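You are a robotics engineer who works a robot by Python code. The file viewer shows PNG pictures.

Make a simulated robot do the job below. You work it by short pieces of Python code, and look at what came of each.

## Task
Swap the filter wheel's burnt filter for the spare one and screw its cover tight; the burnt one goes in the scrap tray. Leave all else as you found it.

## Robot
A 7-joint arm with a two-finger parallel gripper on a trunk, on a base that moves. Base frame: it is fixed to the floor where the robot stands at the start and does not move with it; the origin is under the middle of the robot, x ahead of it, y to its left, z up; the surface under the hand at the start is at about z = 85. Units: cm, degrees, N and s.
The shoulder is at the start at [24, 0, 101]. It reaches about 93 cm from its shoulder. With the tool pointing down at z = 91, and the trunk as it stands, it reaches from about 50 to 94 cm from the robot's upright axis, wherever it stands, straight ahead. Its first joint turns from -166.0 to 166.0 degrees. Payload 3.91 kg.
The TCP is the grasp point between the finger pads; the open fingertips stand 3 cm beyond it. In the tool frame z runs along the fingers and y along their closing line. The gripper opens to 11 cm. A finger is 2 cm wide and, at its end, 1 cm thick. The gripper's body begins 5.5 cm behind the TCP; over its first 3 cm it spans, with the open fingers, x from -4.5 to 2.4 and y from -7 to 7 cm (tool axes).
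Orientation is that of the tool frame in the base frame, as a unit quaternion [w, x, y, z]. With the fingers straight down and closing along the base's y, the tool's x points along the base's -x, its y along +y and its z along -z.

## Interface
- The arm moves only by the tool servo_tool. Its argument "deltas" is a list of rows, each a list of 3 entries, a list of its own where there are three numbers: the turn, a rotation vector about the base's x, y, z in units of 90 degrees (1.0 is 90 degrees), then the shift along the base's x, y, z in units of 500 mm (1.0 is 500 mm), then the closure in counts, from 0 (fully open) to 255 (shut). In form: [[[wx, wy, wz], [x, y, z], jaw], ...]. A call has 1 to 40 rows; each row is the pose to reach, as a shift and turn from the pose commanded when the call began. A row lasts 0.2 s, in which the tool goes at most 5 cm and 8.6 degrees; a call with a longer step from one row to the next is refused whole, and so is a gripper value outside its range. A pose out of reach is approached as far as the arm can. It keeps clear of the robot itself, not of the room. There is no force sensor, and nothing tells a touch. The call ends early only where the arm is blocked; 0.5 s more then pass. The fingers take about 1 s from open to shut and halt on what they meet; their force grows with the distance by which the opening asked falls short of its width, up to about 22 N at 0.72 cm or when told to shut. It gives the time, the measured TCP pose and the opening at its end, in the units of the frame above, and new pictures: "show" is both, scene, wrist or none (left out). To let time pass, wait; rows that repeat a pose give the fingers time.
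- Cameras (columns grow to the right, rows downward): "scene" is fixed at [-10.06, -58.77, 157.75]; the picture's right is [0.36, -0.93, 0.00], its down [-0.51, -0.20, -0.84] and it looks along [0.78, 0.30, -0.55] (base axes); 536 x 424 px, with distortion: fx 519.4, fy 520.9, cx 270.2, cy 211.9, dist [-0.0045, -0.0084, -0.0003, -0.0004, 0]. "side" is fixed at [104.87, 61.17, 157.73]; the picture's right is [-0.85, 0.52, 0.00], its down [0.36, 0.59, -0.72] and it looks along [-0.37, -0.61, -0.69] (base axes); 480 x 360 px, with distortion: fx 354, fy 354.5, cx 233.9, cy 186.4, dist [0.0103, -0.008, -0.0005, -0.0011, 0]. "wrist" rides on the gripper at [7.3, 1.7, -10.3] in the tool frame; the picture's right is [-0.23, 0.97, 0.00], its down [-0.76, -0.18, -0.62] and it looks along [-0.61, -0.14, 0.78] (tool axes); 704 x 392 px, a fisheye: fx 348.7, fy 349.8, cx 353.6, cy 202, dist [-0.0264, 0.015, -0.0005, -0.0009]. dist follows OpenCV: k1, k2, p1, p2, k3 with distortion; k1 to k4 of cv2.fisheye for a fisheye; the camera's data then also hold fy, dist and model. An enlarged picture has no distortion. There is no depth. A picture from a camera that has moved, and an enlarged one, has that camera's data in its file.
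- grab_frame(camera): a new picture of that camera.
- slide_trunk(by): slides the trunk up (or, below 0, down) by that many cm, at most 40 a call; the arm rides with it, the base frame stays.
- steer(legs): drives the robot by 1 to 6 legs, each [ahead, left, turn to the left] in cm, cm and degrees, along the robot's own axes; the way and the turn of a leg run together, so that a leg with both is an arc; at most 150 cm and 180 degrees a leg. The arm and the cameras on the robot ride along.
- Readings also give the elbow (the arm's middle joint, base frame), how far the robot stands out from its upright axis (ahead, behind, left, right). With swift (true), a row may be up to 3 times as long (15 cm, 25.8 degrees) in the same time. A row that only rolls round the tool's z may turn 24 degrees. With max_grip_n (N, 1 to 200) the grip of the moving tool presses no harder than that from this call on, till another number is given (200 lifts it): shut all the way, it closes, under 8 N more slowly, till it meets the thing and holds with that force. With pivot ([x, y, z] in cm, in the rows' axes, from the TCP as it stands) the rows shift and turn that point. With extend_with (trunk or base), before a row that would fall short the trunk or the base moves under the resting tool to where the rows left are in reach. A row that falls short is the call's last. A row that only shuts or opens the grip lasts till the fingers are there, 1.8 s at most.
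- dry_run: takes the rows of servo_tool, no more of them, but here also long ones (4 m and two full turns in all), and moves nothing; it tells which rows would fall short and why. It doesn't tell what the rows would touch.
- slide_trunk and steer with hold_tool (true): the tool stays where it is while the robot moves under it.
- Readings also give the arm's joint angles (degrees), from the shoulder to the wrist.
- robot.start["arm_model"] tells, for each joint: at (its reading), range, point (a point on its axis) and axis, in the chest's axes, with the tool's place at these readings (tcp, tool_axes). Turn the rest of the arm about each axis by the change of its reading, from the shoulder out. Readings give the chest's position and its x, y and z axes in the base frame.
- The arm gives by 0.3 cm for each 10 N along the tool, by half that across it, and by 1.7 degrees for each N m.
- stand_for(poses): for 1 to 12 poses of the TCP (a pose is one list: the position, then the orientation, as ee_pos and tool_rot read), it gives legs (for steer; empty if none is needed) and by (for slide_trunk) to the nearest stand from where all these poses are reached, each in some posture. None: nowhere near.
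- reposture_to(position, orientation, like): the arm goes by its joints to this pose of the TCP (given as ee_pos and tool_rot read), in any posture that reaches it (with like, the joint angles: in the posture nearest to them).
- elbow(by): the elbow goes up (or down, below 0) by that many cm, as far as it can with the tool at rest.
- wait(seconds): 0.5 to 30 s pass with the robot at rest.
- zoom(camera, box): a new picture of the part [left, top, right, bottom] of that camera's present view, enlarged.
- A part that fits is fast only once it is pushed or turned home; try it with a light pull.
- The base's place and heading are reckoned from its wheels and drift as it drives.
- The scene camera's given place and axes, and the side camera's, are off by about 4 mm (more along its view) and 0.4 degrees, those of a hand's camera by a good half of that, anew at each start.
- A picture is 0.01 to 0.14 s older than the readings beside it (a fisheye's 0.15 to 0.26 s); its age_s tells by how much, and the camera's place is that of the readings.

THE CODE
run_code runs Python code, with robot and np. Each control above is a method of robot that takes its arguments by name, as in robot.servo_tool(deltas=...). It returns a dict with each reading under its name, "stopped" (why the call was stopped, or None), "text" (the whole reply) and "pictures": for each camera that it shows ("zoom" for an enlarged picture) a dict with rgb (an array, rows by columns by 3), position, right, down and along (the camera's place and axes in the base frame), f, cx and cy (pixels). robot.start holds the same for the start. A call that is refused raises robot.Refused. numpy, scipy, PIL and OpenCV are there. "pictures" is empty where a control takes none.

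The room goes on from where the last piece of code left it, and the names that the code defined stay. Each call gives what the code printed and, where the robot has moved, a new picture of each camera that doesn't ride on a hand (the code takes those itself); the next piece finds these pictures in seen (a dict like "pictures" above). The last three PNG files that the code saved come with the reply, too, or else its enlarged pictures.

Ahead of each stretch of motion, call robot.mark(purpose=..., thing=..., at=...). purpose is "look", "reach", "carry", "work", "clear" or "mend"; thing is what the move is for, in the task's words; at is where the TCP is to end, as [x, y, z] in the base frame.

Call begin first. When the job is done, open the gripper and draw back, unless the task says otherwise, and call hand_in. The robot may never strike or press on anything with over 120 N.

Request:
begin()

```text
The code runs in /workdir/runs/start0.
time_s: 0.0
ee_pos: [55.46, -2.5, 112.29]
tool_rot: [0.0, 0.001, 1.0, 0.0]
finger_gap: 10.99
joint angles: [-61.8, 113.4, 50.1, 114.5, 49.3, 111.8, 110.5]
elbow: [41.39, 27.0, 117.67]
trunk travel left (down, up): [-52.5, 15.7]
robot x, y, heading: [-0.07, -0.05, -0.1]
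stands out: [60.1, 34.0, 34.0, 34.0]
chest position: [13.96, -0.07, 101.16]
chest axes: [[1.0, 0.0, 0.0], [0.0, 1.0, 0.0], [0.0, 0.0, 1.0]]
at 0 s; pictures: scene, side
```

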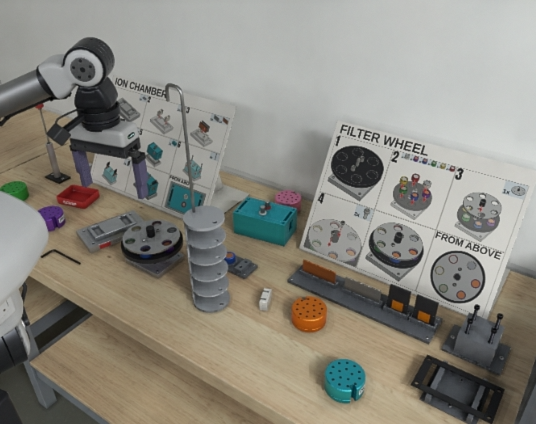

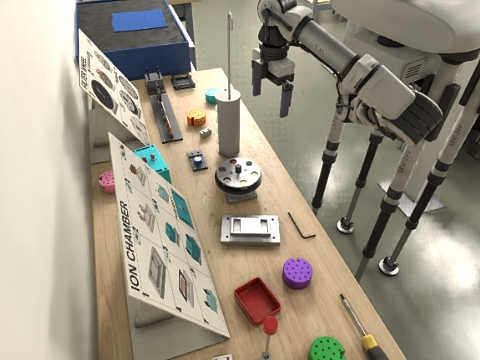

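```python
from PIL import Image
print(robot.start.keys())
def sv(p,name):
    Image.fromarray(p['rgb']).save(name)
def z(cam,box,name):
    r=robot.zoom(camera=cam,box=box)
    p=r['pictures']['zoom']; sv(p,name); return p
p=z('scene',[300,110,536,320],'a.png')
print({k:v for k,v in p.items() if k!='rgb'},p['rgb'].shape)
p=z('scene',[100,195,210,285],'b.png')
p=z('side',[180,135,290,225],'c.png')
print(robot.start['arm_model'])
```

```text
dict_keys(['stopped', 'text', 'time_s', 'ee_pos', 'tool_rot', 'finger_gap', 'joint angles', 'elbow', 'trunk travel left (down, up)', 'robot x, y, heading', 'stands out', 'chest position', 'chest axes', 'pictures', 'arm_model'])
{'position': array([-10.06, -58.77, 157.75]), 'right': array([ 0.3632, -0.9317,  0.    ]), 'down': array([-0.5112, -0.1993, -0.836 ]), 'along': array([ 0.7789,  0.3037, -0.5487]), 'f': 1042.0, 'cx': -7.9, 'cy': 204.2, 'age_s': 0.022} (421, 536, 3)
{'at': [-61.76, 113.44, 50.09, 114.53, 49.26, 111.76, 110.46], 'range': [[-164.0, 164.0], [-66.0, 124.0], [-147.0, 147.0], [2.0, 147.0], [-164.0, 164.0], [-115.0, 115.0], [-172.0, 172.0]], 'point': [[10.0, 0.0, 10.0], [10.0, 0.0, 0.0], [14.69, 8.73, 4.3], [27.59, 27.03, 16.4], [33.53, 18.73, 22.8], [41.48, -2.57, 31.87], [41.48, -2.57, 24.87]], 'axis': [[0.0, 0.0, -1.0], [0.881, -0.4731, 0.0], [0.4341, 0.8083, 0.3978], [0.7096, -0.0348, -0.7037], [0.3247, -0.8703, 0.3704], [0.9369, 0.3496, 0.0001], [0.0, 0.0004, -1.0]], 'slides': [False, False, False, False, False, False, False], 'tcp': [41.48, -2.56, 11.37], 'tool_axes': [[-1.0, 0.0, 0.0], [0.0, 1.0, 0.0004], [0.0, 0.0004, -1.0]]}
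at 0 s; pictures: a.png, b.png, c.png
```

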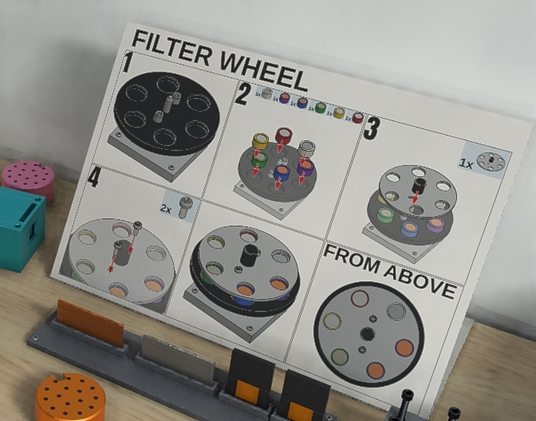

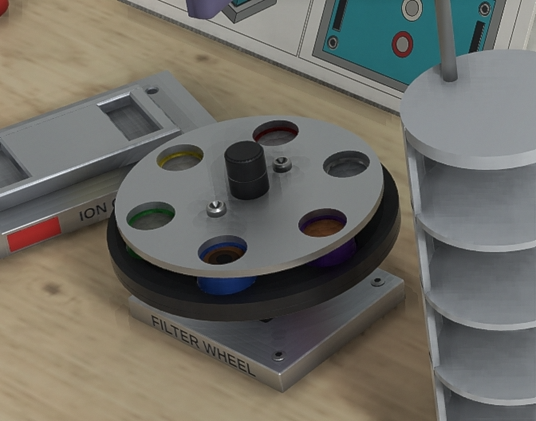

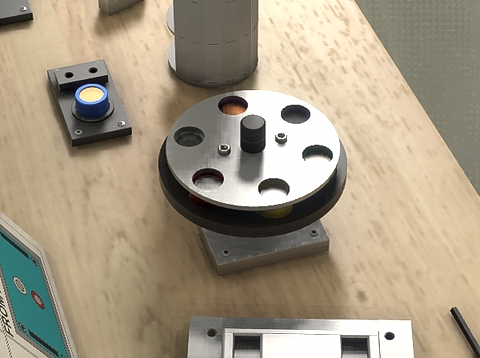

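```python
p=z('scene',[305,185,395,270],'a.png')
p=z('scene',[125,210,185,260],'b.png')
p=z('scene',[0,170,130,280],'c.png')
```

```text
at 0 s; pictures: a.png, b.png, c.png
```

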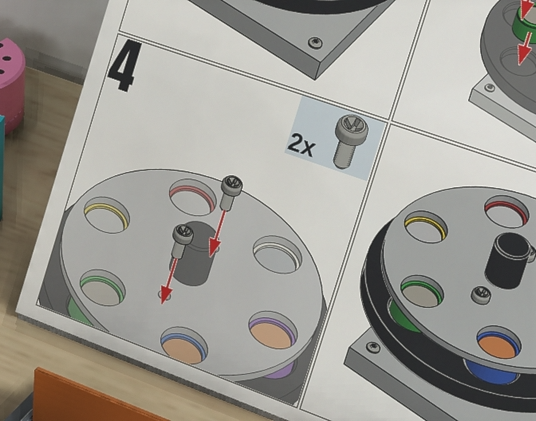

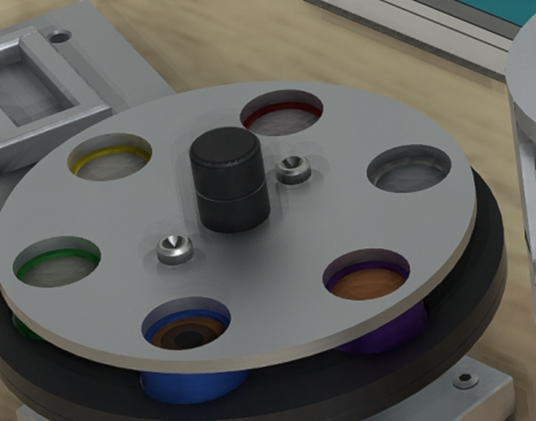

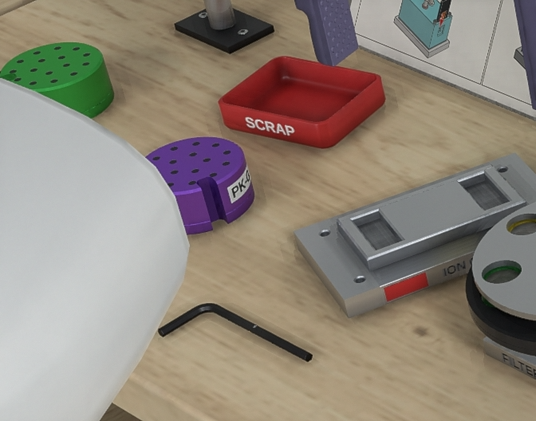

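```python
p=z('side',[270,200,400,360],'a.png')
p=z('side',[180,140,220,180],'b.png')
p=z('side',[275,200,335,250],'c.png')
```

```text
at 0 s; pictures: a.png, b.png, c.png
```

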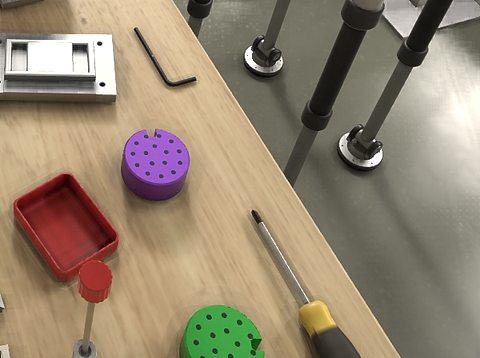

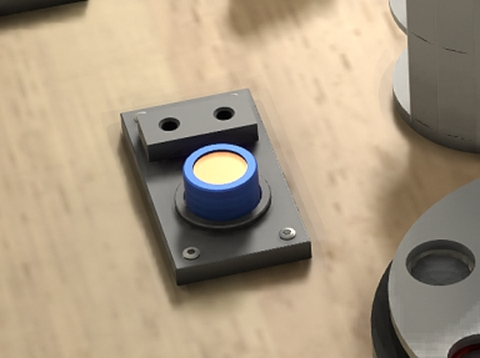

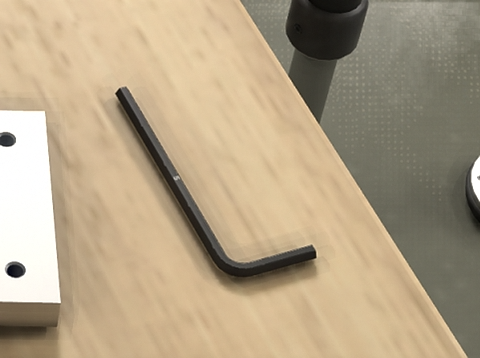

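```python
r=robot.grab_frame(camera='wrist')
p=r['pictures']['wrist']; sv(p,'a.png'); print({k:v for k,v in p.items() if k!='rgb'})
p=z('scene',[210,240,280,320],'b.png')
p=z('scene',[30,235,100,280],'c.png')
```

```text
{'position': array([ 48.32,  -0.91, 122.52]), 'right': array([ 2.260e-01,  9.741e-01, -6.000e-04]), 'down': array([ 0.7615, -0.1762,  0.6237]), 'along': array([ 0.6074, -0.1414, -0.7817]), 'f': 348.7, 'cx': 353.6, 'cy': 202.0, 'fy': 349.8, 'dist': array([-0.0264,  0.015 , -0.0005, -0.0009]), 'model': 'fisheye', 'age_s': 0.227}
at 0 s; pictures: a.png, b.png, c.png
```

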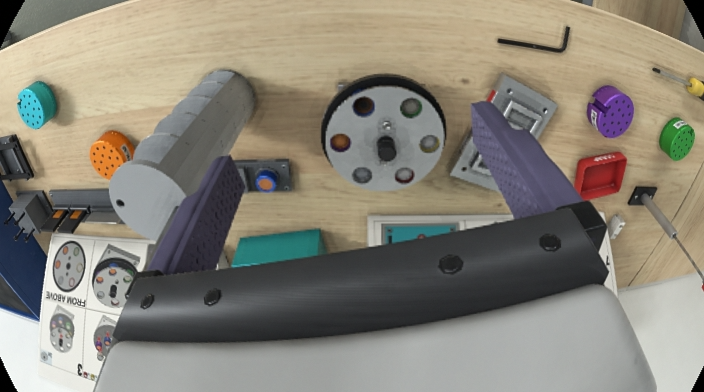

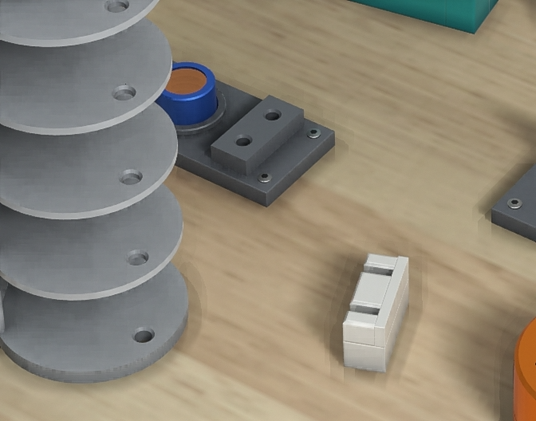

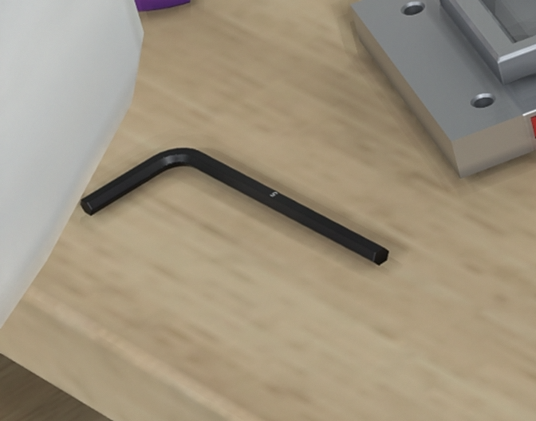

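```python
p=z('wrist',[362,105,412,150],'a.png')
p=z('scene',[10,90,90,195],'b.png')
p=z('side',[235,305,305,360],'c.png')
```

```text
at 0 s; pictures: a.png, b.png, c.png
```

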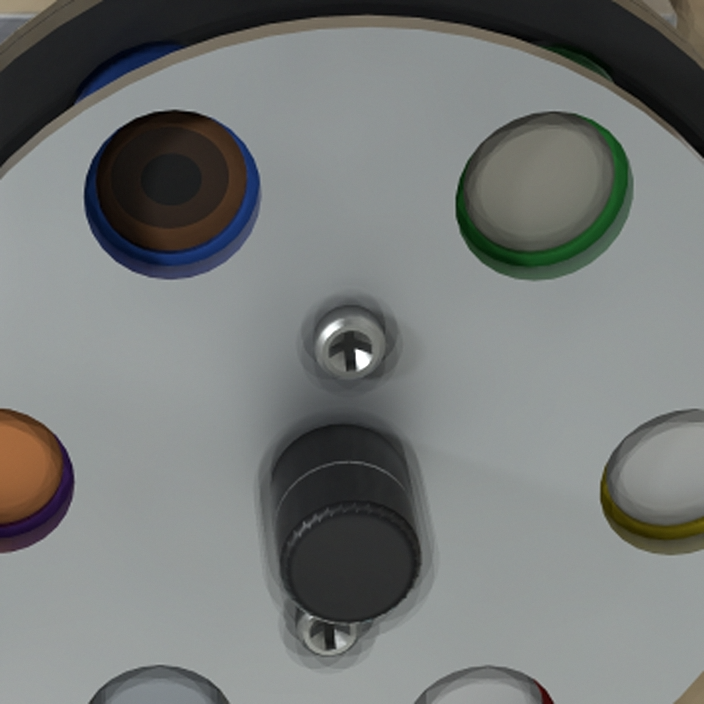

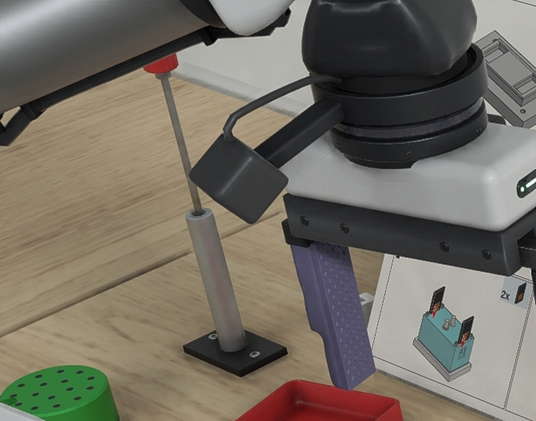

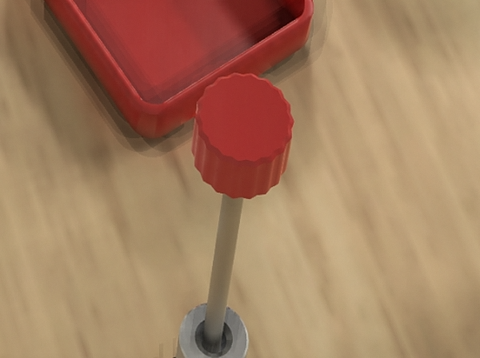

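```python
p=z('scene',[350,200,378,222],'a.png')
p=z('scene',[135,222,170,248],'b.png')
p=z('side',[222,158,256,182],'c.png')
```

```text
at 0 s; pictures: a.png, b.png, c.png
```

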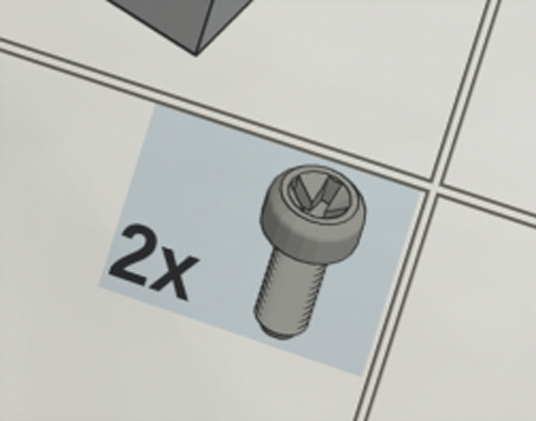

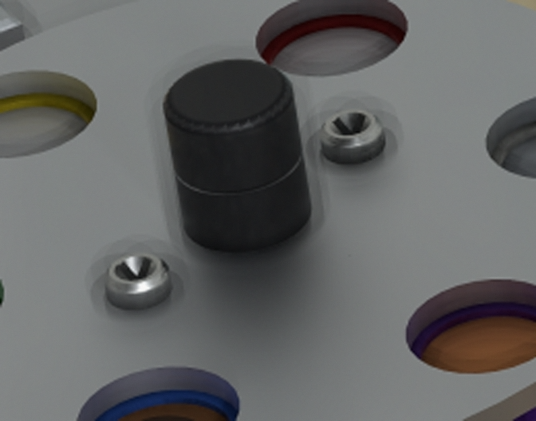

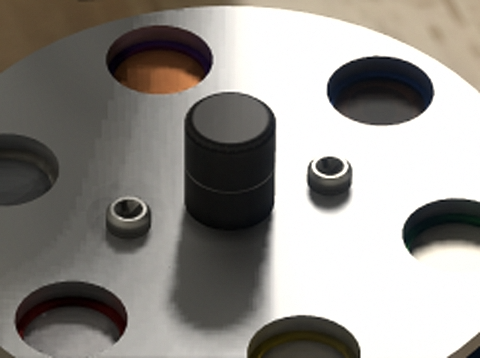

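```python
import cv2, pickle
from scipy.spatial.transform import Rotation as R
from scipy.optimize import least_squares
np.set_printoptions(precision=3,suppress=True,linewidth=160)
def ray(p,u,v):
    if p.get('model')=='fisheye':
        K=np.array([[p['f'],0,p['cx']],[0,p['fy'],p['cy']],[0,0,1]])
        x,y=cv2.fisheye.undistortPoints(np.array([[[u,v]]],float),K,np.array(p['dist'],float))[0,0]
    elif 'dist' in p:
        K=np.array([[p['f'],0,p['cx']],[0,p['fy'],p['cy']],[0,0,1]])
        x,y=cv2.undistortPoints(np.array([[[u,v]]],float),K,np.array(p['dist'],float))[0,0]
    else:
        x=(u-p['cx'])/p['f']; y=(v-p['cy'])/p['f']
    d=x*np.array(p['right'])+y*np.array(p['down'])+np.array(p['along'])
    return np.array(p['position'],float),d/np.linalg.norm(d)
def tri(*rs):
    A=np.zeros((3,3));b=np.zeros(3)
    for o,d in rs:
        M=np.eye(3)-np.outer(d,d);A+=M;b+=M@o
    x=np.linalg.solve(A,b)
    return x,[round(float(np.linalg.norm((np.eye(3)-np.outer(d,d))@(x-o))),2) for o,d in rs]
def onz(r,zz):
    o,d=r; return o+d*(zz-o[2])/d[2]
def proj(p,X):
    d=np.array(X,float)-np.array(p['position'])
    x=d@np.array(p['right']);y=d@np.array(p['down']);w=d@np.array(p['along'])
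    return np.array([p['cx']+p['f']*x/w,p['cy']+p['f']*y/w])
def zz(cam,box): return robot.zoom(camera=cam,box=box)['pictures']['zoom']
S1=zz('scene',[135,222,170,248]);D1=zz('side',[222,158,256,182]);W1=zz('wrist',[362,105,412,150])
print('near screw',tri(ray(S1,138,267),ray(D1,329,165),ray(W1,350,352)))
print('far screw',tri(ray(S1,351,123),ray(D1,128,208),ray(W1,328,637)))
print('knob top',tri(ray(S1,228,93),ray(D1,230,119),ray(W1,351,567)))
print('blue hole',tri(ray(S1,158,411),ray(D1,380,91),ray(W1,172,194)))
S2=zz('scene',[210,240,280,320]);D2=zz('side',[180,140,220,180])
print('spare top',tri(ray(S2,184,79),ray(D2,220,166)))
print('hole1',tri(ray(S2,243,141),ray(D2,225,114)))
print('hole2',tri(ray(S2,272,116),ray(D2,169,124)))
S3=zz('scene',[10,90,90,195]);D3=zz('side',[235,305,305,360])
print('tube top',tri(ray(S3,199,213),ray(D3,213,337)))
print('knob bottom',tri(ray(S3,162,68),ray(D3,238,160)))
S4=zz('scene',[30,235,100,280]);D4=zz('side',[275,200,335,250])
print('key end',tri(ray(S4,382,256),ray(D4,121,92)),tri(ray(S4,87,207),ray(D4,315,252)))
sv(zz('wrist',[620,170,704,300]),'a.png')
sv(zz('wrist',[640,50,704,110]),'b.png')
sv(zz('wrist',[230,140,310,210]),'c.png')
```

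```text
near screw (array([63.428, -1.139, 92.305]), [0.12, 0.17, 0.11])
far screw (array([67.486, -2.104, 92.331]), [0.09, 0.16, 0.11])
knob top (array([65.44 , -1.602, 94.067]), [0.1, 0.14, 0.1])
blue hole (array([61.076, -2.899, 91.922]), [0.12, 0.19, 0.1])
spare top (array([ 70.268, -17.646,  87.462]), [0.17, 0.17])
hole1 (array([ 68.377, -21.12 ,  86.616]), [0.2, 0.2])
hole2 (array([ 70.322, -21.598,  86.624]), [0.16, 0.16])
tube top (array([88.167, 44.363, 95.561]), [0.13, 0.13])
knob bottom (array([ 88.217,  44.339, 105.964]), [0.16, 0.16])
key end (array([58.433, 13.414, 84.952]), [0.14, 0.14]) (array([57.194, 23.146, 84.887]), [0.18, 0.18])
at 0 s; pictures: a.png, b.png, c.png
```

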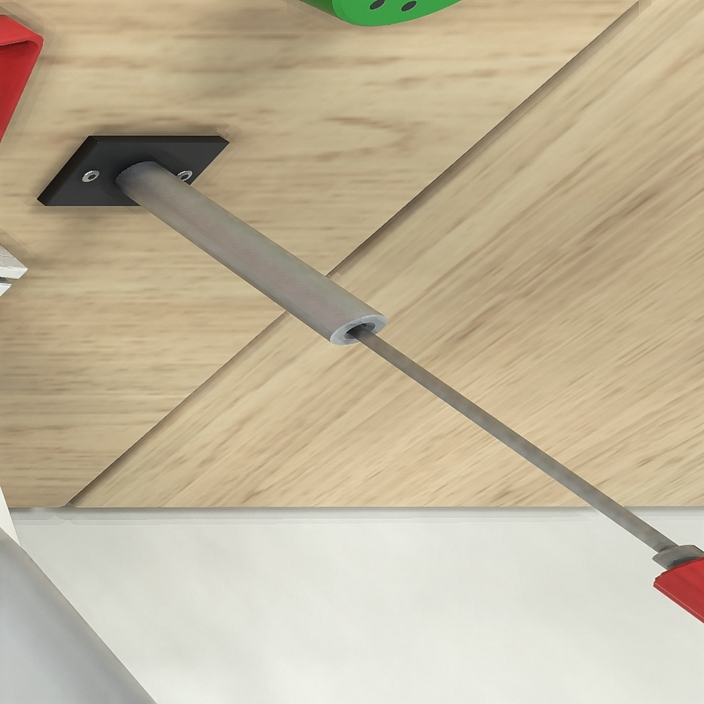

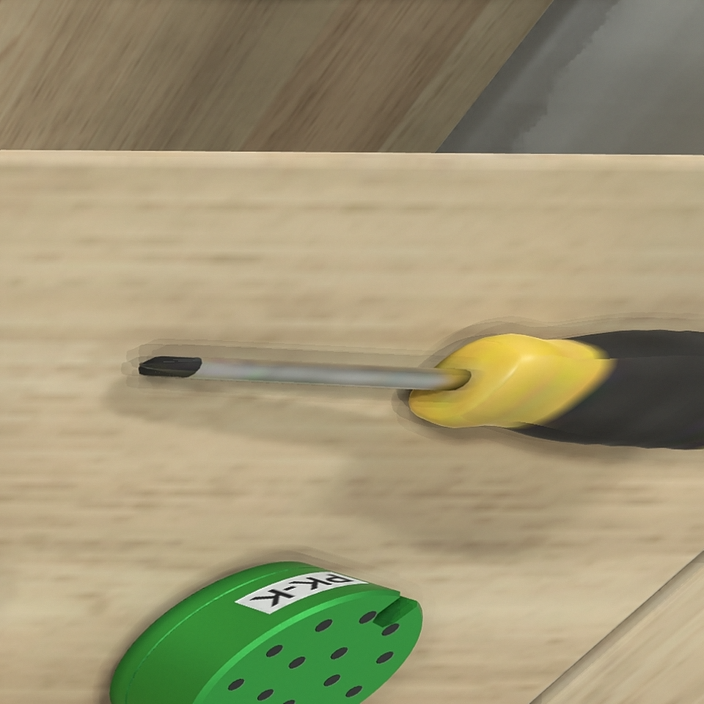

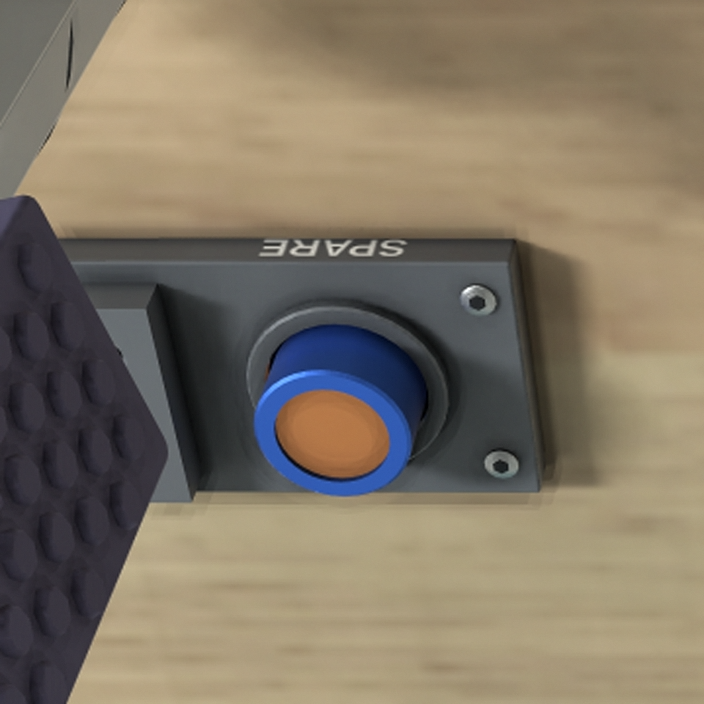

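```python
sv(zz('wrist',[648,60,668,80]),'a.png')
sv(zz('side',[332,288,356,308]),'b.png')
sv(zz('side',[320,285,420,360]),'c.png')
```

```text
at 0 s; pictures: a.png, b.png, c.png
```

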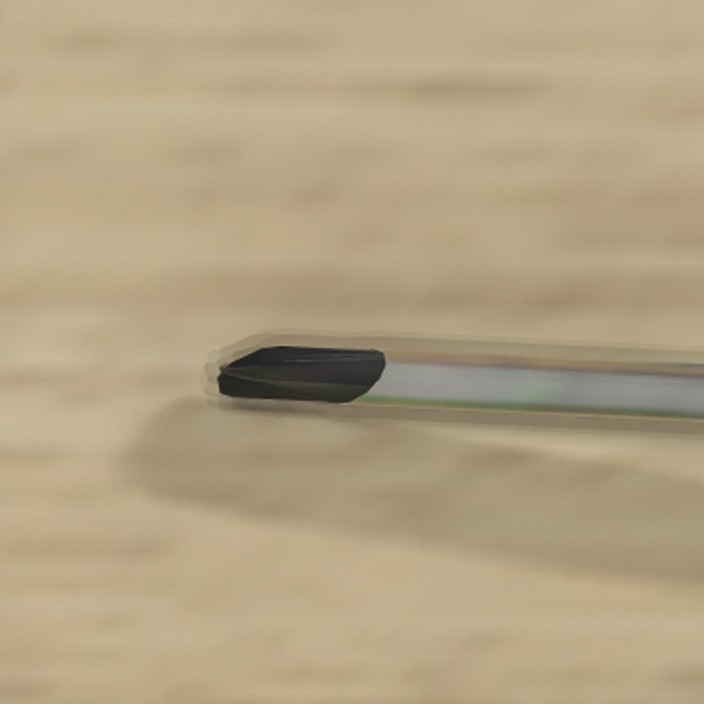

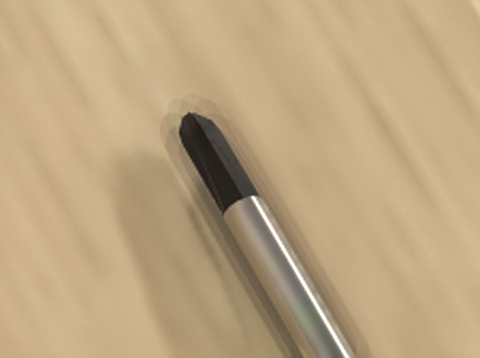

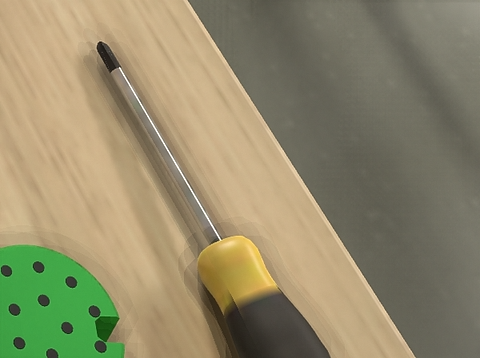

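```python
sv(zz('scene',[22,95,72,150]),'a.png')
sv(zz('scene',[325,135,445,225]),'b.png')
sv(zz('scene',[445,170,536,250]),'c.png')
```

```text
at 0 s; pictures: a.png, b.png, c.png
```

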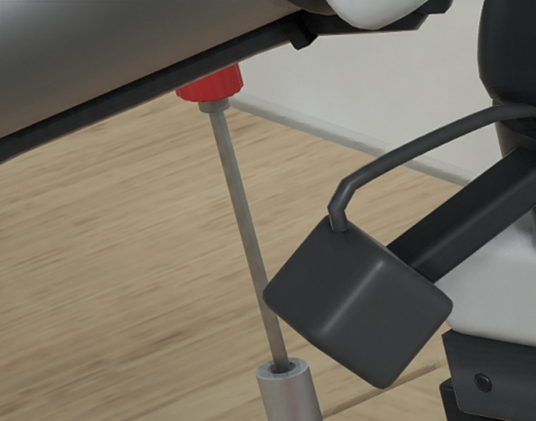

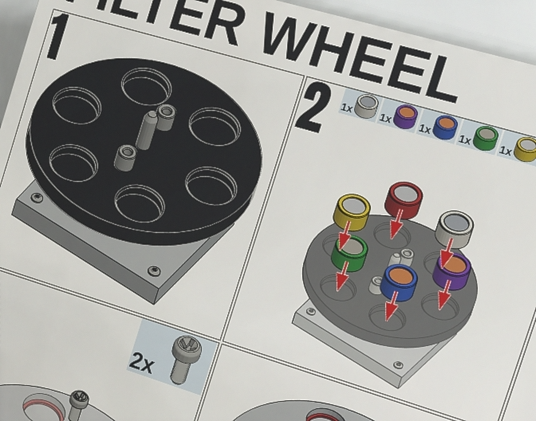

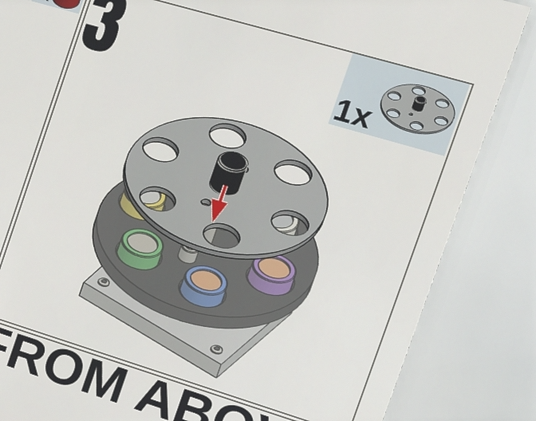

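```python
Wt=zz('wrist',[648,60,668,80]);Dt=zz('side',[332,288,356,308]);Dh=zz('side',[320,285,420,360]);Wh=zz('wrist',[640,50,704,110])
print('tip',tri(ray(Wt,218,378),ray(Dt,187,114)))
print('black end',tri(ray(Wt,368,376),ray(Dt,241,204)))
print('junction',tri(ray(Wh,464,379),ray(Dh,221,240)))
sc=robot.grab_frame(camera='scene')['pictures']['scene'];sd=robot.grab_frame(camera='side')['pictures']['side'];wr=robot.grab_frame(camera='wrist')['pictures']['wrist']
print({k:v for k,v in sc.items() if k!='rgb'})
T=84.7
print('edge',onz(ray(Dh,186,0),T),onz(ray(Dh,415,357),T),onz(ray(Wh,0,150),T),onz(ray(Wh,700,155),T),onz(ray(sc,280,423),T),onz(ray(sc,30,278),T))
print('tower top',tri(ray(sc,204,217),ray(sd,229,95),ray(wr,138,198)))
print('tower base',onz(ray(sc,211,298),T+0.5))
print('hook',tri(ray(sc,176,86),ray(sd,231,14)))
print('tray',tri(ray(sc,78,194),ray(sd,257,299),ray(wr,602,176)))
print('purple',tri(ray(sc,52,211),ray(sd,297,270),ray(wr,614,112)))
print('green',tri(ray(sc,13,187),ray(sd,327,353),ray(wr,679,141)))
print('teal box',tri(ray(sc,266,207),ray(sd,150,155)))
for n,uv in dict(ionTL=(113,76),ionTR=(236,103)).items(): pass
print('ion poster TR',tri(ray(sc,236,103),ray(sd,109,133)))
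print('ion poster BR',onz(ray(sd,186,197),T),'BL',onz(ray(sd,230,339),T))
print('filter poster TL',tri(ray(sc,337,121),ray(sd,82,73)),'BL',onz(ray(sc,299,246),T))
Image.fromarray(sd['rgb']).resize((1440,1080),Image.LANCZOS).save('a.png')
Image.fromarray(sc['rgb']).resize((1340,1060),Image.LANCZOS).save('b.png')
Image.fromarray(wr['rgb']).resize((1408,784),Image.LANCZOS).save('c.png')
```

```text
tip (array([63.537, 38.896, 85.08 ]), [0.24, 0.24])
black end (array([63.911, 40.451, 85.267]), [0.16, 0.16])
junction (array([66.021, 48.678, 85.822]), [0.23, 0.23])
{'position': array([-10.06, -58.77, 157.75]), 'right': array([ 0.363, -0.932,  0.   ]), 'down': array([-0.511, -0.199, -0.836]), 'along': array([ 0.779,  0.304, -0.549]), 'f': 519.4, 'cx': 270.2, 'cy': 211.9, 'fy': 520.9, 'dist': array([-0.004, -0.008, -0.   , -0.   ,  0.   ]), 'model': 'radial', 'age_s': 0.022}
edge [57.952 39.431 84.7  ] [61.993 56.195 84.7  ] [56.268 31.898 84.7  ] [61.147 52.405 84.7  ] [ 37.518 -41.892  84.7  ] [50.813 20.38  84.7  ]
tower top (array([ 57.943, -19.162, 105.275]), [0.38, 0.35, 0.15])
tower base [ 58.905 -18.958  85.2  ]
hook (array([ 59.386, -15.289, 128.764]), [0.26, 0.26])
tray (array([80.43 , 30.843, 86.338]), [0.28, 0.07, 0.3])
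purple (array([69.159, 29.906, 87.654]), [0.75, 0.29, 0.63])
green (array([75.636, 47.531, 87.323]), [0.54, 0.06, 0.57])
teal box (array([ 83.913, -20.883,  92.423]), [0.24, 0.24])
ion poster TR (array([ 95.049,  -8.864, 111.789]), [0.4, 0.4])
ion poster BR [79.636 -6.846 84.7  ] BL [89.644 34.629 84.7  ]
filter poster TL (array([ 92.853, -34.653, 113.343]), [0.91, 0.91]) BL [ 82.618 -29.84   84.7  ]
at 0 s; pictures: a.png, b.png, c.png
```

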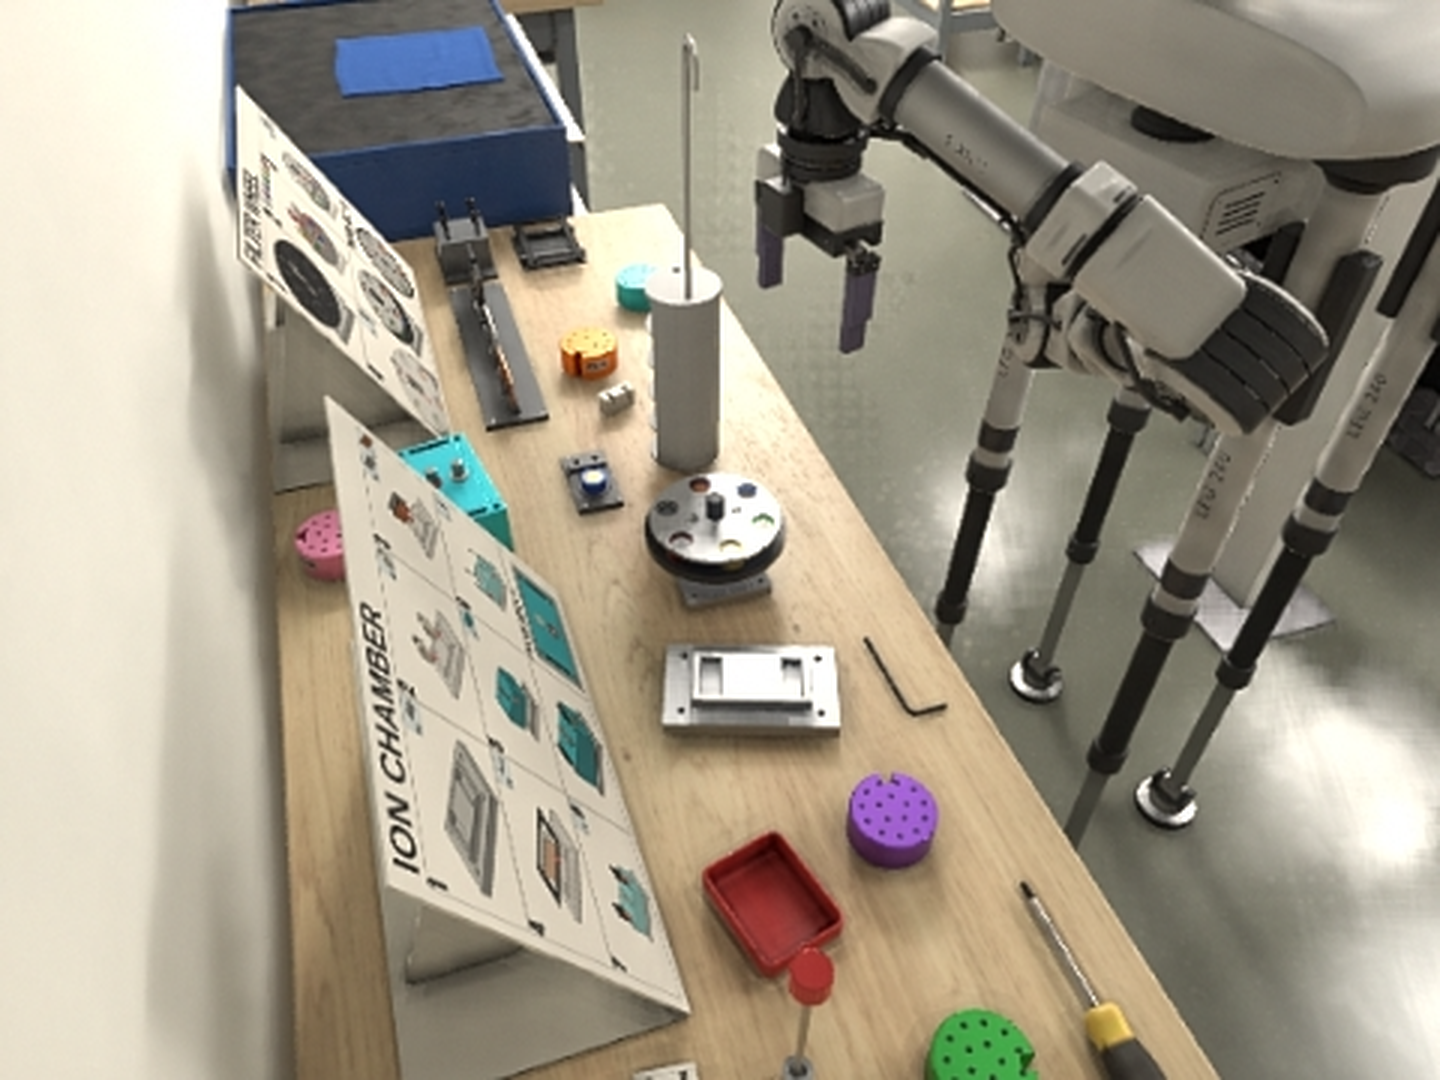

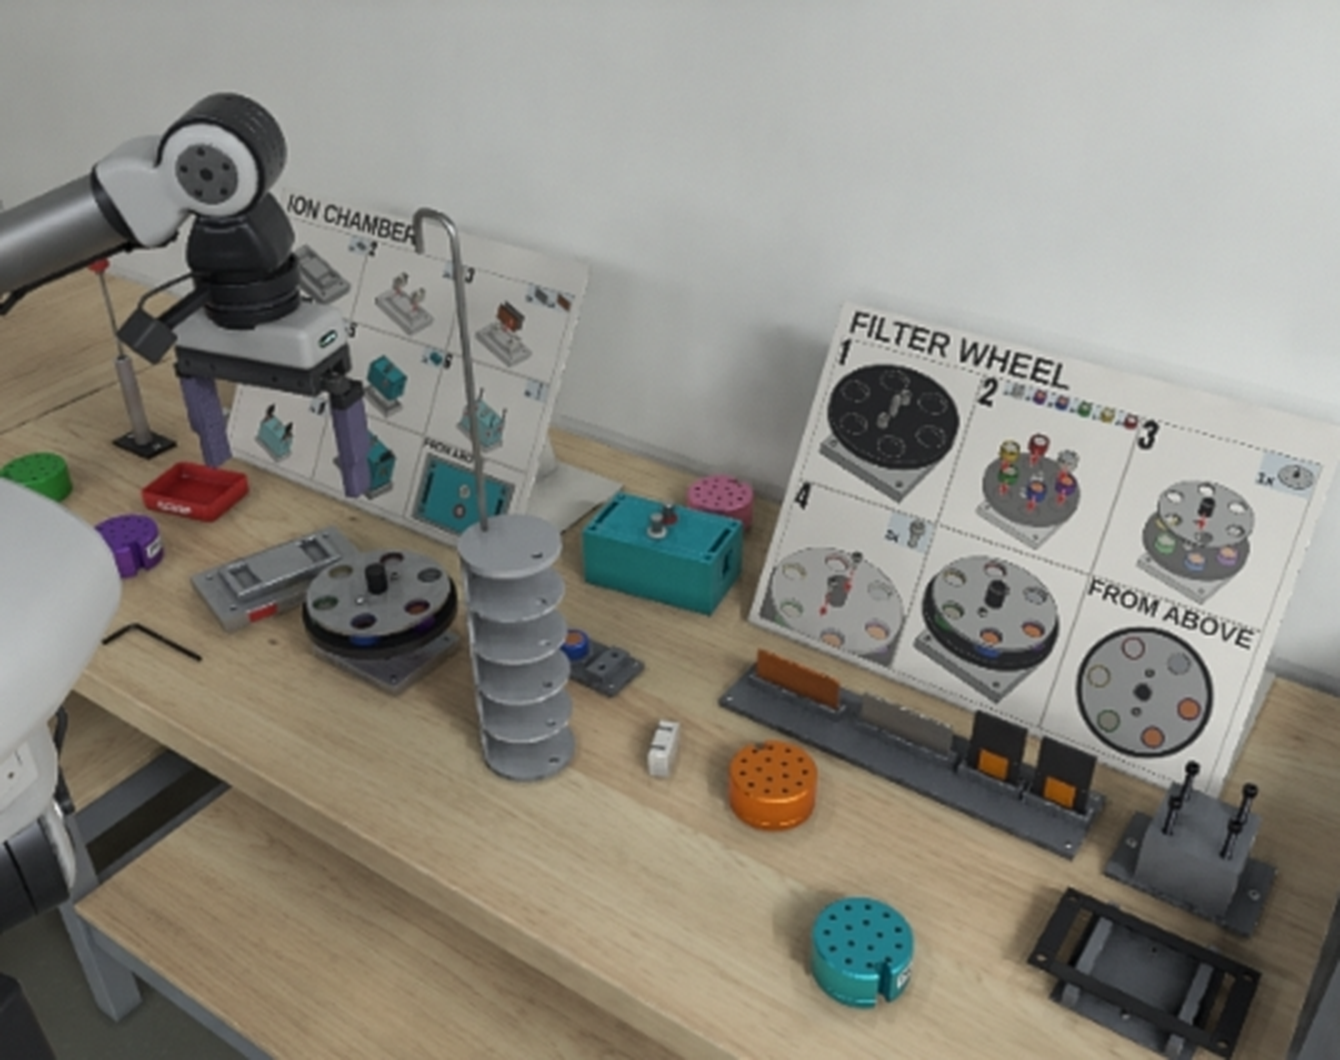

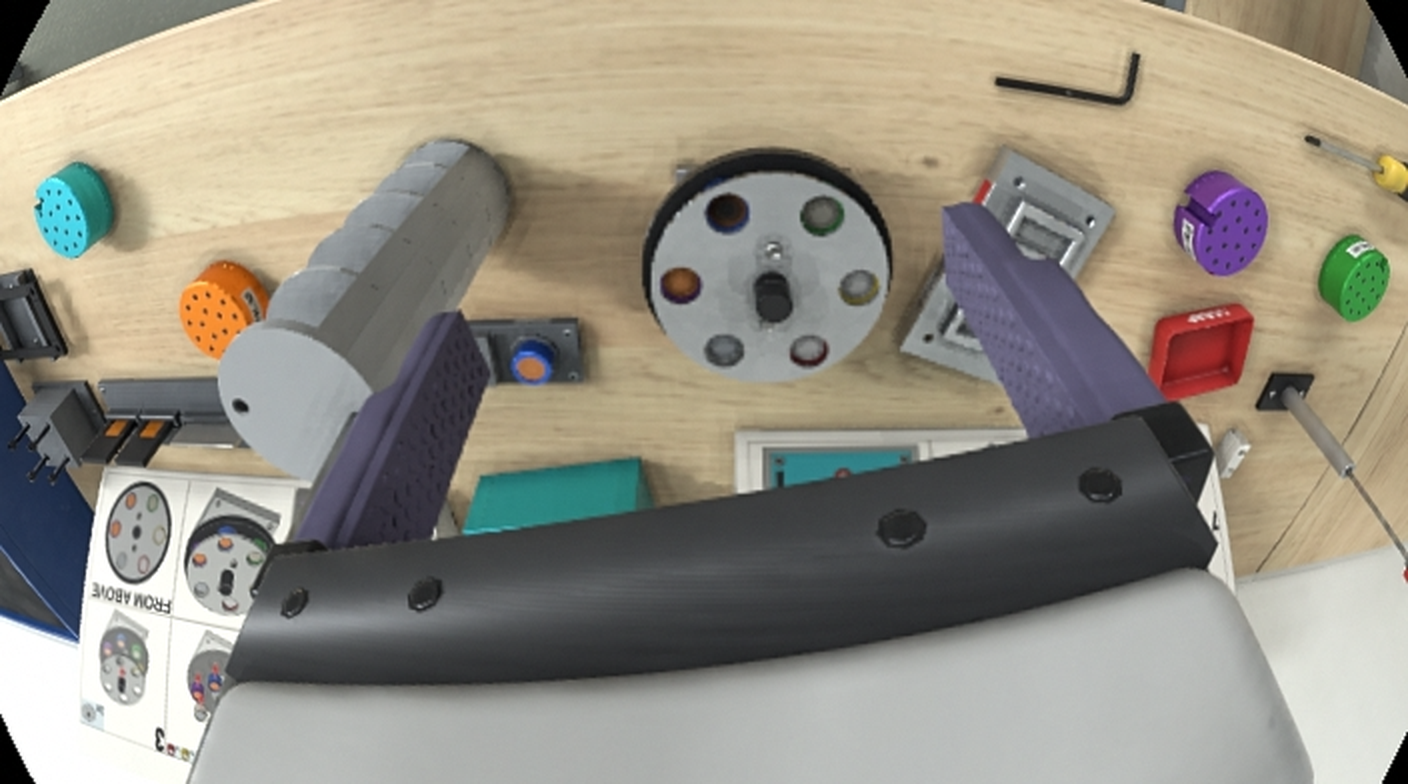

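```python
Sk=zz('scene',[150,75,210,125]);Dk=zz('side',[215,5,255,40]);Sc=zz('scene',[35,30,165,205])
sv(Sk,'a.png');sv(Dk,'b.png');sv(Sc,'c.png')
AM=robot.start['arm_model']
q0=np.array(AM['at']);PT=np.array(AM['point']);AX=np.array(AM['axis']);AX/=np.linalg.norm(AX,axis=1)[:,None]
QR=np.array(AM['range'])
def fk(q,chest=np.array([13.96,-0.07,101.16]),head=0):
    Rm=R.from_euler('z',head,degrees=True).as_matrix();t=np.array(chest,float);pts=[];axs=[]
    for i in range(7):
        pts.append(Rm@PT[i]+t);axs.append(Rm@AX[i])
        Ri=R.from_rotvec(AX[i]*np.radians(q[i]-q0[i])).as_matrix()
        t=t+Rm@(PT[i]-Ri@PT[i]);Rm=Rm@Ri
    return Rm@np.array(AM['tcp'])+t,Rm@np.array(AM['tool_axes']).T,np.array(pts),np.array(axs)
print(fk(q0))
print(fk(np.zeros(7)))
```

```text
(array([ 55.44,  -2.63, 112.53]), array([[-1.,  0.,  0.],
       [ 0.,  1.,  0.],
       [ 0.,  0., -1.]]), array([[ 23.96,  -0.07, 111.16],
       [ 23.96,  -0.07, 101.16],
       [ 28.65,   8.66, 105.46],
       [ 41.55,  26.96, 117.56],
       [ 47.49,  18.66, 123.96],
       [ 55.44,  -2.64, 133.03],
       [ 55.44,  -2.64, 126.03]]), array([[ 0.   ,  0.   , -1.   ],
       [ 0.881, -0.473,  0.   ],
       [ 0.434,  0.808,  0.398],
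       [ 0.71 , -0.035, -0.704],
       [ 0.325, -0.87 ,  0.37 ],
       [ 0.937,  0.35 ,  0.   ],
       [ 0.   ,  0.   , -1.   ]]))
(array([23.966, -0.079,  8.652]), array([[-1., -0.,  0.],
       [-0.,  1., -0.],
       [-0., -0., -1.]]), array([[ 23.96 ,  -0.07 , 111.16 ],
       [ 23.96 ,  -0.07 , 101.16 ],
       [ 23.963,  -0.072,  90.357],
       [ 27.489,  -0.075,  65.153],
       [ 23.973,  -0.076,  53.63 ],
       [ 23.968,  -0.082,  29.152],
       [ 23.965,  -0.082,  22.152]]), array([[ 0.,  0., -1.],
       [ 0., -1.,  0.],
       [ 0., -0., -1.],
       [ 0., -1.,  0.],
       [-0., -0., -1.],
       [ 0., -1.,  0.],
       [ 0., -0., -1.]]))
at 0 s; pictures: a.png, b.png, c.png
```

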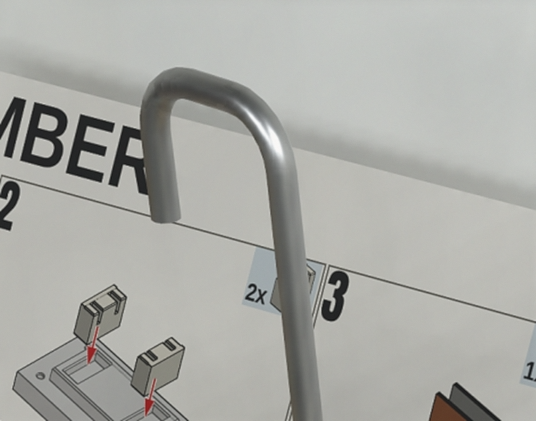

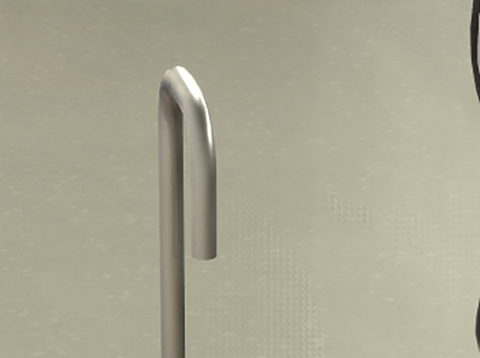

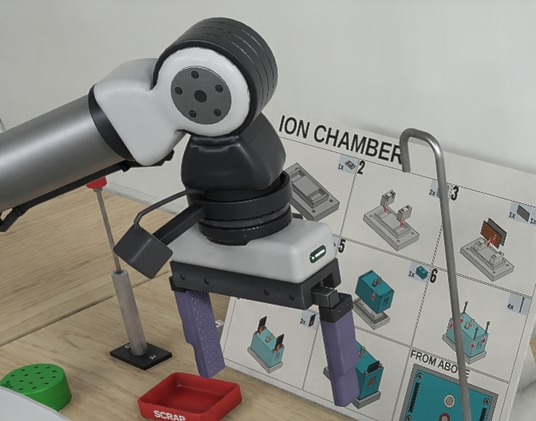

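```python
print('hook end',tri(ray(Sk,166,219),ray(Dk,204,256)))
print('rod upper',tri(ray(Sk,283,180),ray(Dk,172,120)))
Dg=zz('side',[240,0,330,125]);sv(Dg,'a.png')
def ony(r,y):
    o,d=r; return o+d*(y-o[1])/d[1]
for uv in [(114,250),(135,224),(172,252),(152,277),(133,218),(150,206)]:
    print(uv,ony(ray(Sc,*uv),-1.0)-np.array([55.46,-2.5,112.29]))
sv(zz('scene',[70,140,160,210]),'b.png')
sv(zz('wrist',[440,80,600,240]),'c.png')
```

```text
hook end (array([ 60.319, -13.109, 125.783]), [0.0, 0.0])
rod upper (array([ 59.043, -16.644, 127.536]), [0.02, 0.02])
(114, 250) [-10.561   1.5    12.179]
(135, 224) [-8.352  1.5   13.038]
(172, 252) [-5.764  1.5    9.973]
(152, 277) [-8.01  1.5   9.15]
(133, 218) [-8.396  1.5   13.466]
(150, 206) [-6.743  1.5   13.633]
at 0 s; pictures: a.png, b.png, c.png
```

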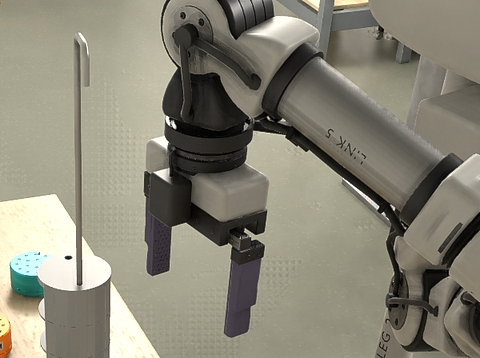

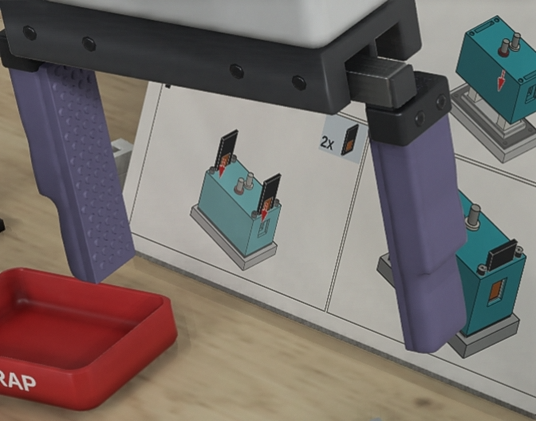

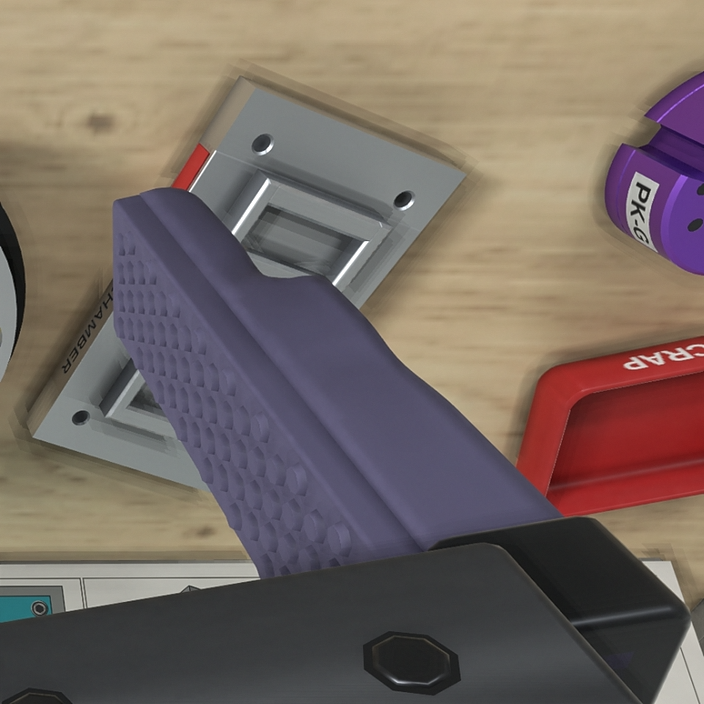

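```python
def Rtool(zdir,xhint):
    z_=np.array(zdir,float);z_/=np.linalg.norm(z_)
    x_=np.array(xhint,float);x_-=z_*(x_@z_);x_/=np.linalg.norm(x_)
    return np.column_stack([x_,np.cross(z_,x_),z_])
def Rdown(az): return Rtool([0,0,-1],[np.cos(np.radians(az)),np.sin(np.radians(az)),0])
def Rpitch(az,pitch):
    a=np.radians(az);p=np.radians(pitch)
    return Rtool([np.cos(a)*np.cos(p),np.sin(a)*np.cos(p),-np.sin(p)],[np.cos(a)*np.sin(p),np.sin(a)*np.sin(p),np.cos(p)])
def ik(P,Rm,chest,head,qs,j3=None):
    def f(q):
        p,r,_,_=fk(q,chest,head)
        e=list(p-P)+list(R.from_matrix(r@Rm.T).as_rotvec()*30)
        e+=list((q-qs)*1e-4)
        if j3 is not None: e.append((q[2]-j3)*0.1)
        return np.array(e)
    s=least_squares(f,np.clip(qs,QR[:,0]+1,QR[:,1]-1),bounds=(QR[:,0],QR[:,1]))
    return s.x,np.linalg.norm(s.fun[:6])
poses={'pick35':([68,56.5,87],Rpitch(-104,35)),'pick50':([68,56.5,87],Rpitch(-104,50)),'inl':([67,52,98],Rpitch(-104,45)),
'drive':([63.4,-1.1,110],Rdown(-60)),'knob':([65.4,-1.6,95.5],Rdown(-13)),'spare':([70.3,-17.6,89.5],Rdown(-13)),'hole':([68.4,-21.1,90],Rdown(-13)),'holedrv':([68.4,-21.1,105],Rdown(-13)),'tray':([80.4,30.8,91],Rdown(-13))}
for bx,by,hd in [(5,30,0),(8,38,0),(8,45,0)]:
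    ch=np.array([bx+14*np.cos(np.radians(hd)),by+14*np.sin(np.radians(hd)),114])
    print(bx,by,hd)
    for n,(P,Rm) in poses.items():
        for j3 in (30,60):
            q,e=ik(np.array(P),Rm,ch,hd,np.array([-20,90,50,80,40,90,0.]),j3)
            print('  ',n,j3,np.round(q),round(e,2),'elbow',np.round(fk(q,ch,hd)[2][3]))
```

```text
5 30 0
   pick35 30 [-80.  60.  72.  73.  71. 115. 102.] 1.15 elbow [38. 61. 97.]
   pick35 60 [-80.  61.  74.  72.  69. 115. 103.] 0.39 elbow [38. 61. 98.]
   pick50 30 [-82.  57.  68.  83.  85. 115.  99.] 0.83 elbow [37. 60. 96.]
   pick50 60 [-82.  59.  69.  83.  84. 115.  99.] 0.2 elbow [37. 61. 96.]
   inl 30 [-82.  65.  66.  93.  67. 115.  83.] 0.76 elbow [ 37.  62. 100.]
   inl 60 [-83.  66.  67.  92.  66. 115.  83.] 0.15 elbow [ 37.  63. 100.]
   drive 30 [ -8.  88.  63. 106.  84. 115. -39.] 0.53 elbow [ 65.  32. 115.]
   drive 60 [ -7.  89.  64. 106.  84. 115. -39.] 0.07 elbow [ 65.  32. 115.]
   knob 30 [ -8.  67.  68. 107. 107. 115. -78.] 0.65 elbow [ 63.  31. 101.]
   knob 60 [ -8.  68.  69. 107. 107. 115. -78.] 0.15 elbow [ 63.  32. 102.]
   spare 30 [ 29.  57.  37.  69. 145. 115. -55.] 0.5 elbow [56. 13. 97.]
   spare 60 [ 19.  67.  60.  70. 124. 107. -64.] 0.0 elbow [ 60.  16. 101.]
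   hole 30 [ 36.  59.  32.  64. 150. 115. -55.] 0.2 elbow [54. 10. 98.]
   hole 60 [ 25.  69.  60.  65. 123. 106. -66.] 0.0 elbow [ 59.  13. 103.]
   holedrv 30 [ 28.  82.  54.  61. 117. 115. -66.] 0.83 elbow [ 60.  11. 111.]
   holedrv 60 [ 26.  85.  60.  61. 110. 113. -68.] 0.0 elbow [ 60.  12. 112.]
   tray 30 [-46.  60.  65. 100. 119. 115. -28.] 0.78 elbow [54. 50. 97.]
   tray 60 [-46.  61.  67. 100. 117. 115. -29.] 0.15 elbow [54. 51. 98.]
8 38 0
   pick35 30 [-86.  49.  70.  92.  74. 115.  88.] 0.86 elbow [37. 66. 91.]
   pick35 60 [-86.  50.  72.  92.  73. 115.  89.] 0.25 elbow [37. 66. 92.]
   pick50 30 [-86.  50.  70. 100.  86. 115.  87.] 0.74 elbow [37. 66. 92.]
   pick50 60 [-87.  50.  71. 101.  85. 115.  87.] 0.2 elbow [37. 66. 92.]
   inl 30 [-82.  55.  63. 109.  69. 115.  69.] 0.62 elbow [39. 68. 95.]
   inl 60 [-83.  56.  64. 109.  68. 115.  69.] 0.07 elbow [39. 68. 95.]
   drive 30 [  5.  88.  64.  98.  88. 115. -43.] 0.58 elbow [ 68.  32. 115.]
   drive 60 [  5.  89.  65.  98.  87. 115. -43.] 0.08 elbow [ 68.  31. 115.]
   knob 30 [  5.  67.  66.  99. 111. 115. -82.] 0.69 elbow [ 65.  32. 101.]
   knob 60 [  5.  68.  67. 100. 110. 115. -83.] 0.12 elbow [ 65.  32. 102.]
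   spare 30 [ 43.  63.  30.  53. 152. 110. -55.] 0.0 elbow [ 55.  14. 101.]
   spare 60 [ 33.  72.  60.  53. 123. 101. -64.] 0.0 elbow [ 60.  17. 105.]
   hole 30 [ 48.  68.  30.  43. 151. 106. -56.] 0.0 elbow [ 54.  11. 103.]
   hole 60 [ 40.  76.  60.  43. 122.  99. -64.] 0.0 elbow [ 57.  13. 107.]
   holedrv 30 [ 49.  83.  31.  37. 146. 115. -56.] 0.16 elbow [ 54.  10. 113.]
   holedrv 60 [ 42.  90.  60.  38. 114. 108. -63.] 0.0 elbow [ 57.  12. 116.]
   tray 30 [-40.  60.  68. 105. 116. 115. -41.] 0.76 elbow [59. 56. 97.]
   tray 60 [-40.  61.  70. 106. 115. 115. -42.] 0.18 elbow [59. 56. 97.]
8 45 0
   pick35 30 [-83.  41.  68. 101.  78. 115.  80.] 0.83 elbow [38. 69. 88.]
   pick35 60 [-84.  41.  69. 101.  78. 115.  80.] 0.2 elbow [38. 69. 88.]
   pick50 30 [-83.  43.  70. 109.  89. 115.  78.] 0.77 elbow [38. 70. 89.]
   pick50 60 [-84.  44.  71. 109.  89. 115.  78.] 0.21 elbow [38. 70. 89.]
   inl 30 [-75.  48.  59. 116.  73. 115.  58.] 0.57 elbow [42. 71. 91.]
   inl 60 [-76.  48.  60. 116.  72. 115.  59.] 0.0 elbow [42. 71. 91.]
   drive 30 [ 16.  89.  63.  85.  94. 115. -40.] 0.68 elbow [ 66.  32. 115.]
   drive 60 [ 16.  90.  65.  84.  93. 115. -40.] 0.1 elbow [ 66.  32. 115.]
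   knob 30 [ 18.  67.  59.  86. 118. 115. -78.] 0.76 elbow [ 63.  32. 101.]
   knob 60 [ 18.  68.  61.  86. 116. 115. -79.] 0.03 elbow [ 64.  32. 102.]
   spare 30 [ 56.  82.  30.  11. 150.  91. -48.] 0.94 elbow [ 51.  14. 112.]
   spare 60 [ 54.  84.  60.  11. 121.  89. -50.] 0.94 elbow [ 51.  14. 112.]
   hole 30 [ 58.  82.  30.  11. 150.  89. -51.] 2.63 elbow [ 49.  13. 112.]
   hole 60 [ 56.  84.  60.  11. 121.  87. -53.] 2.63 elbow [ 49.  13. 112.]
   holedrv 30 [ 58.  94.  30.  11. 149. 100. -51.] 3.29 elbow [ 49.  14. 120.]
   holedrv 60 [ 56.  96.  60.  11. 119.  98. -53.] 3.29 elbow [ 49.  14. 120.]
   tray 30 [-30.  60.  67. 102. 117. 115. -47.] 0.77 elbow [61. 58. 97.]
   tray 60 [-30.  61.  68. 103. 117. 115. -48.] 0.16 elbow [61. 58. 98.]
at 0 s; pictures: none, as the robot has not moved
```

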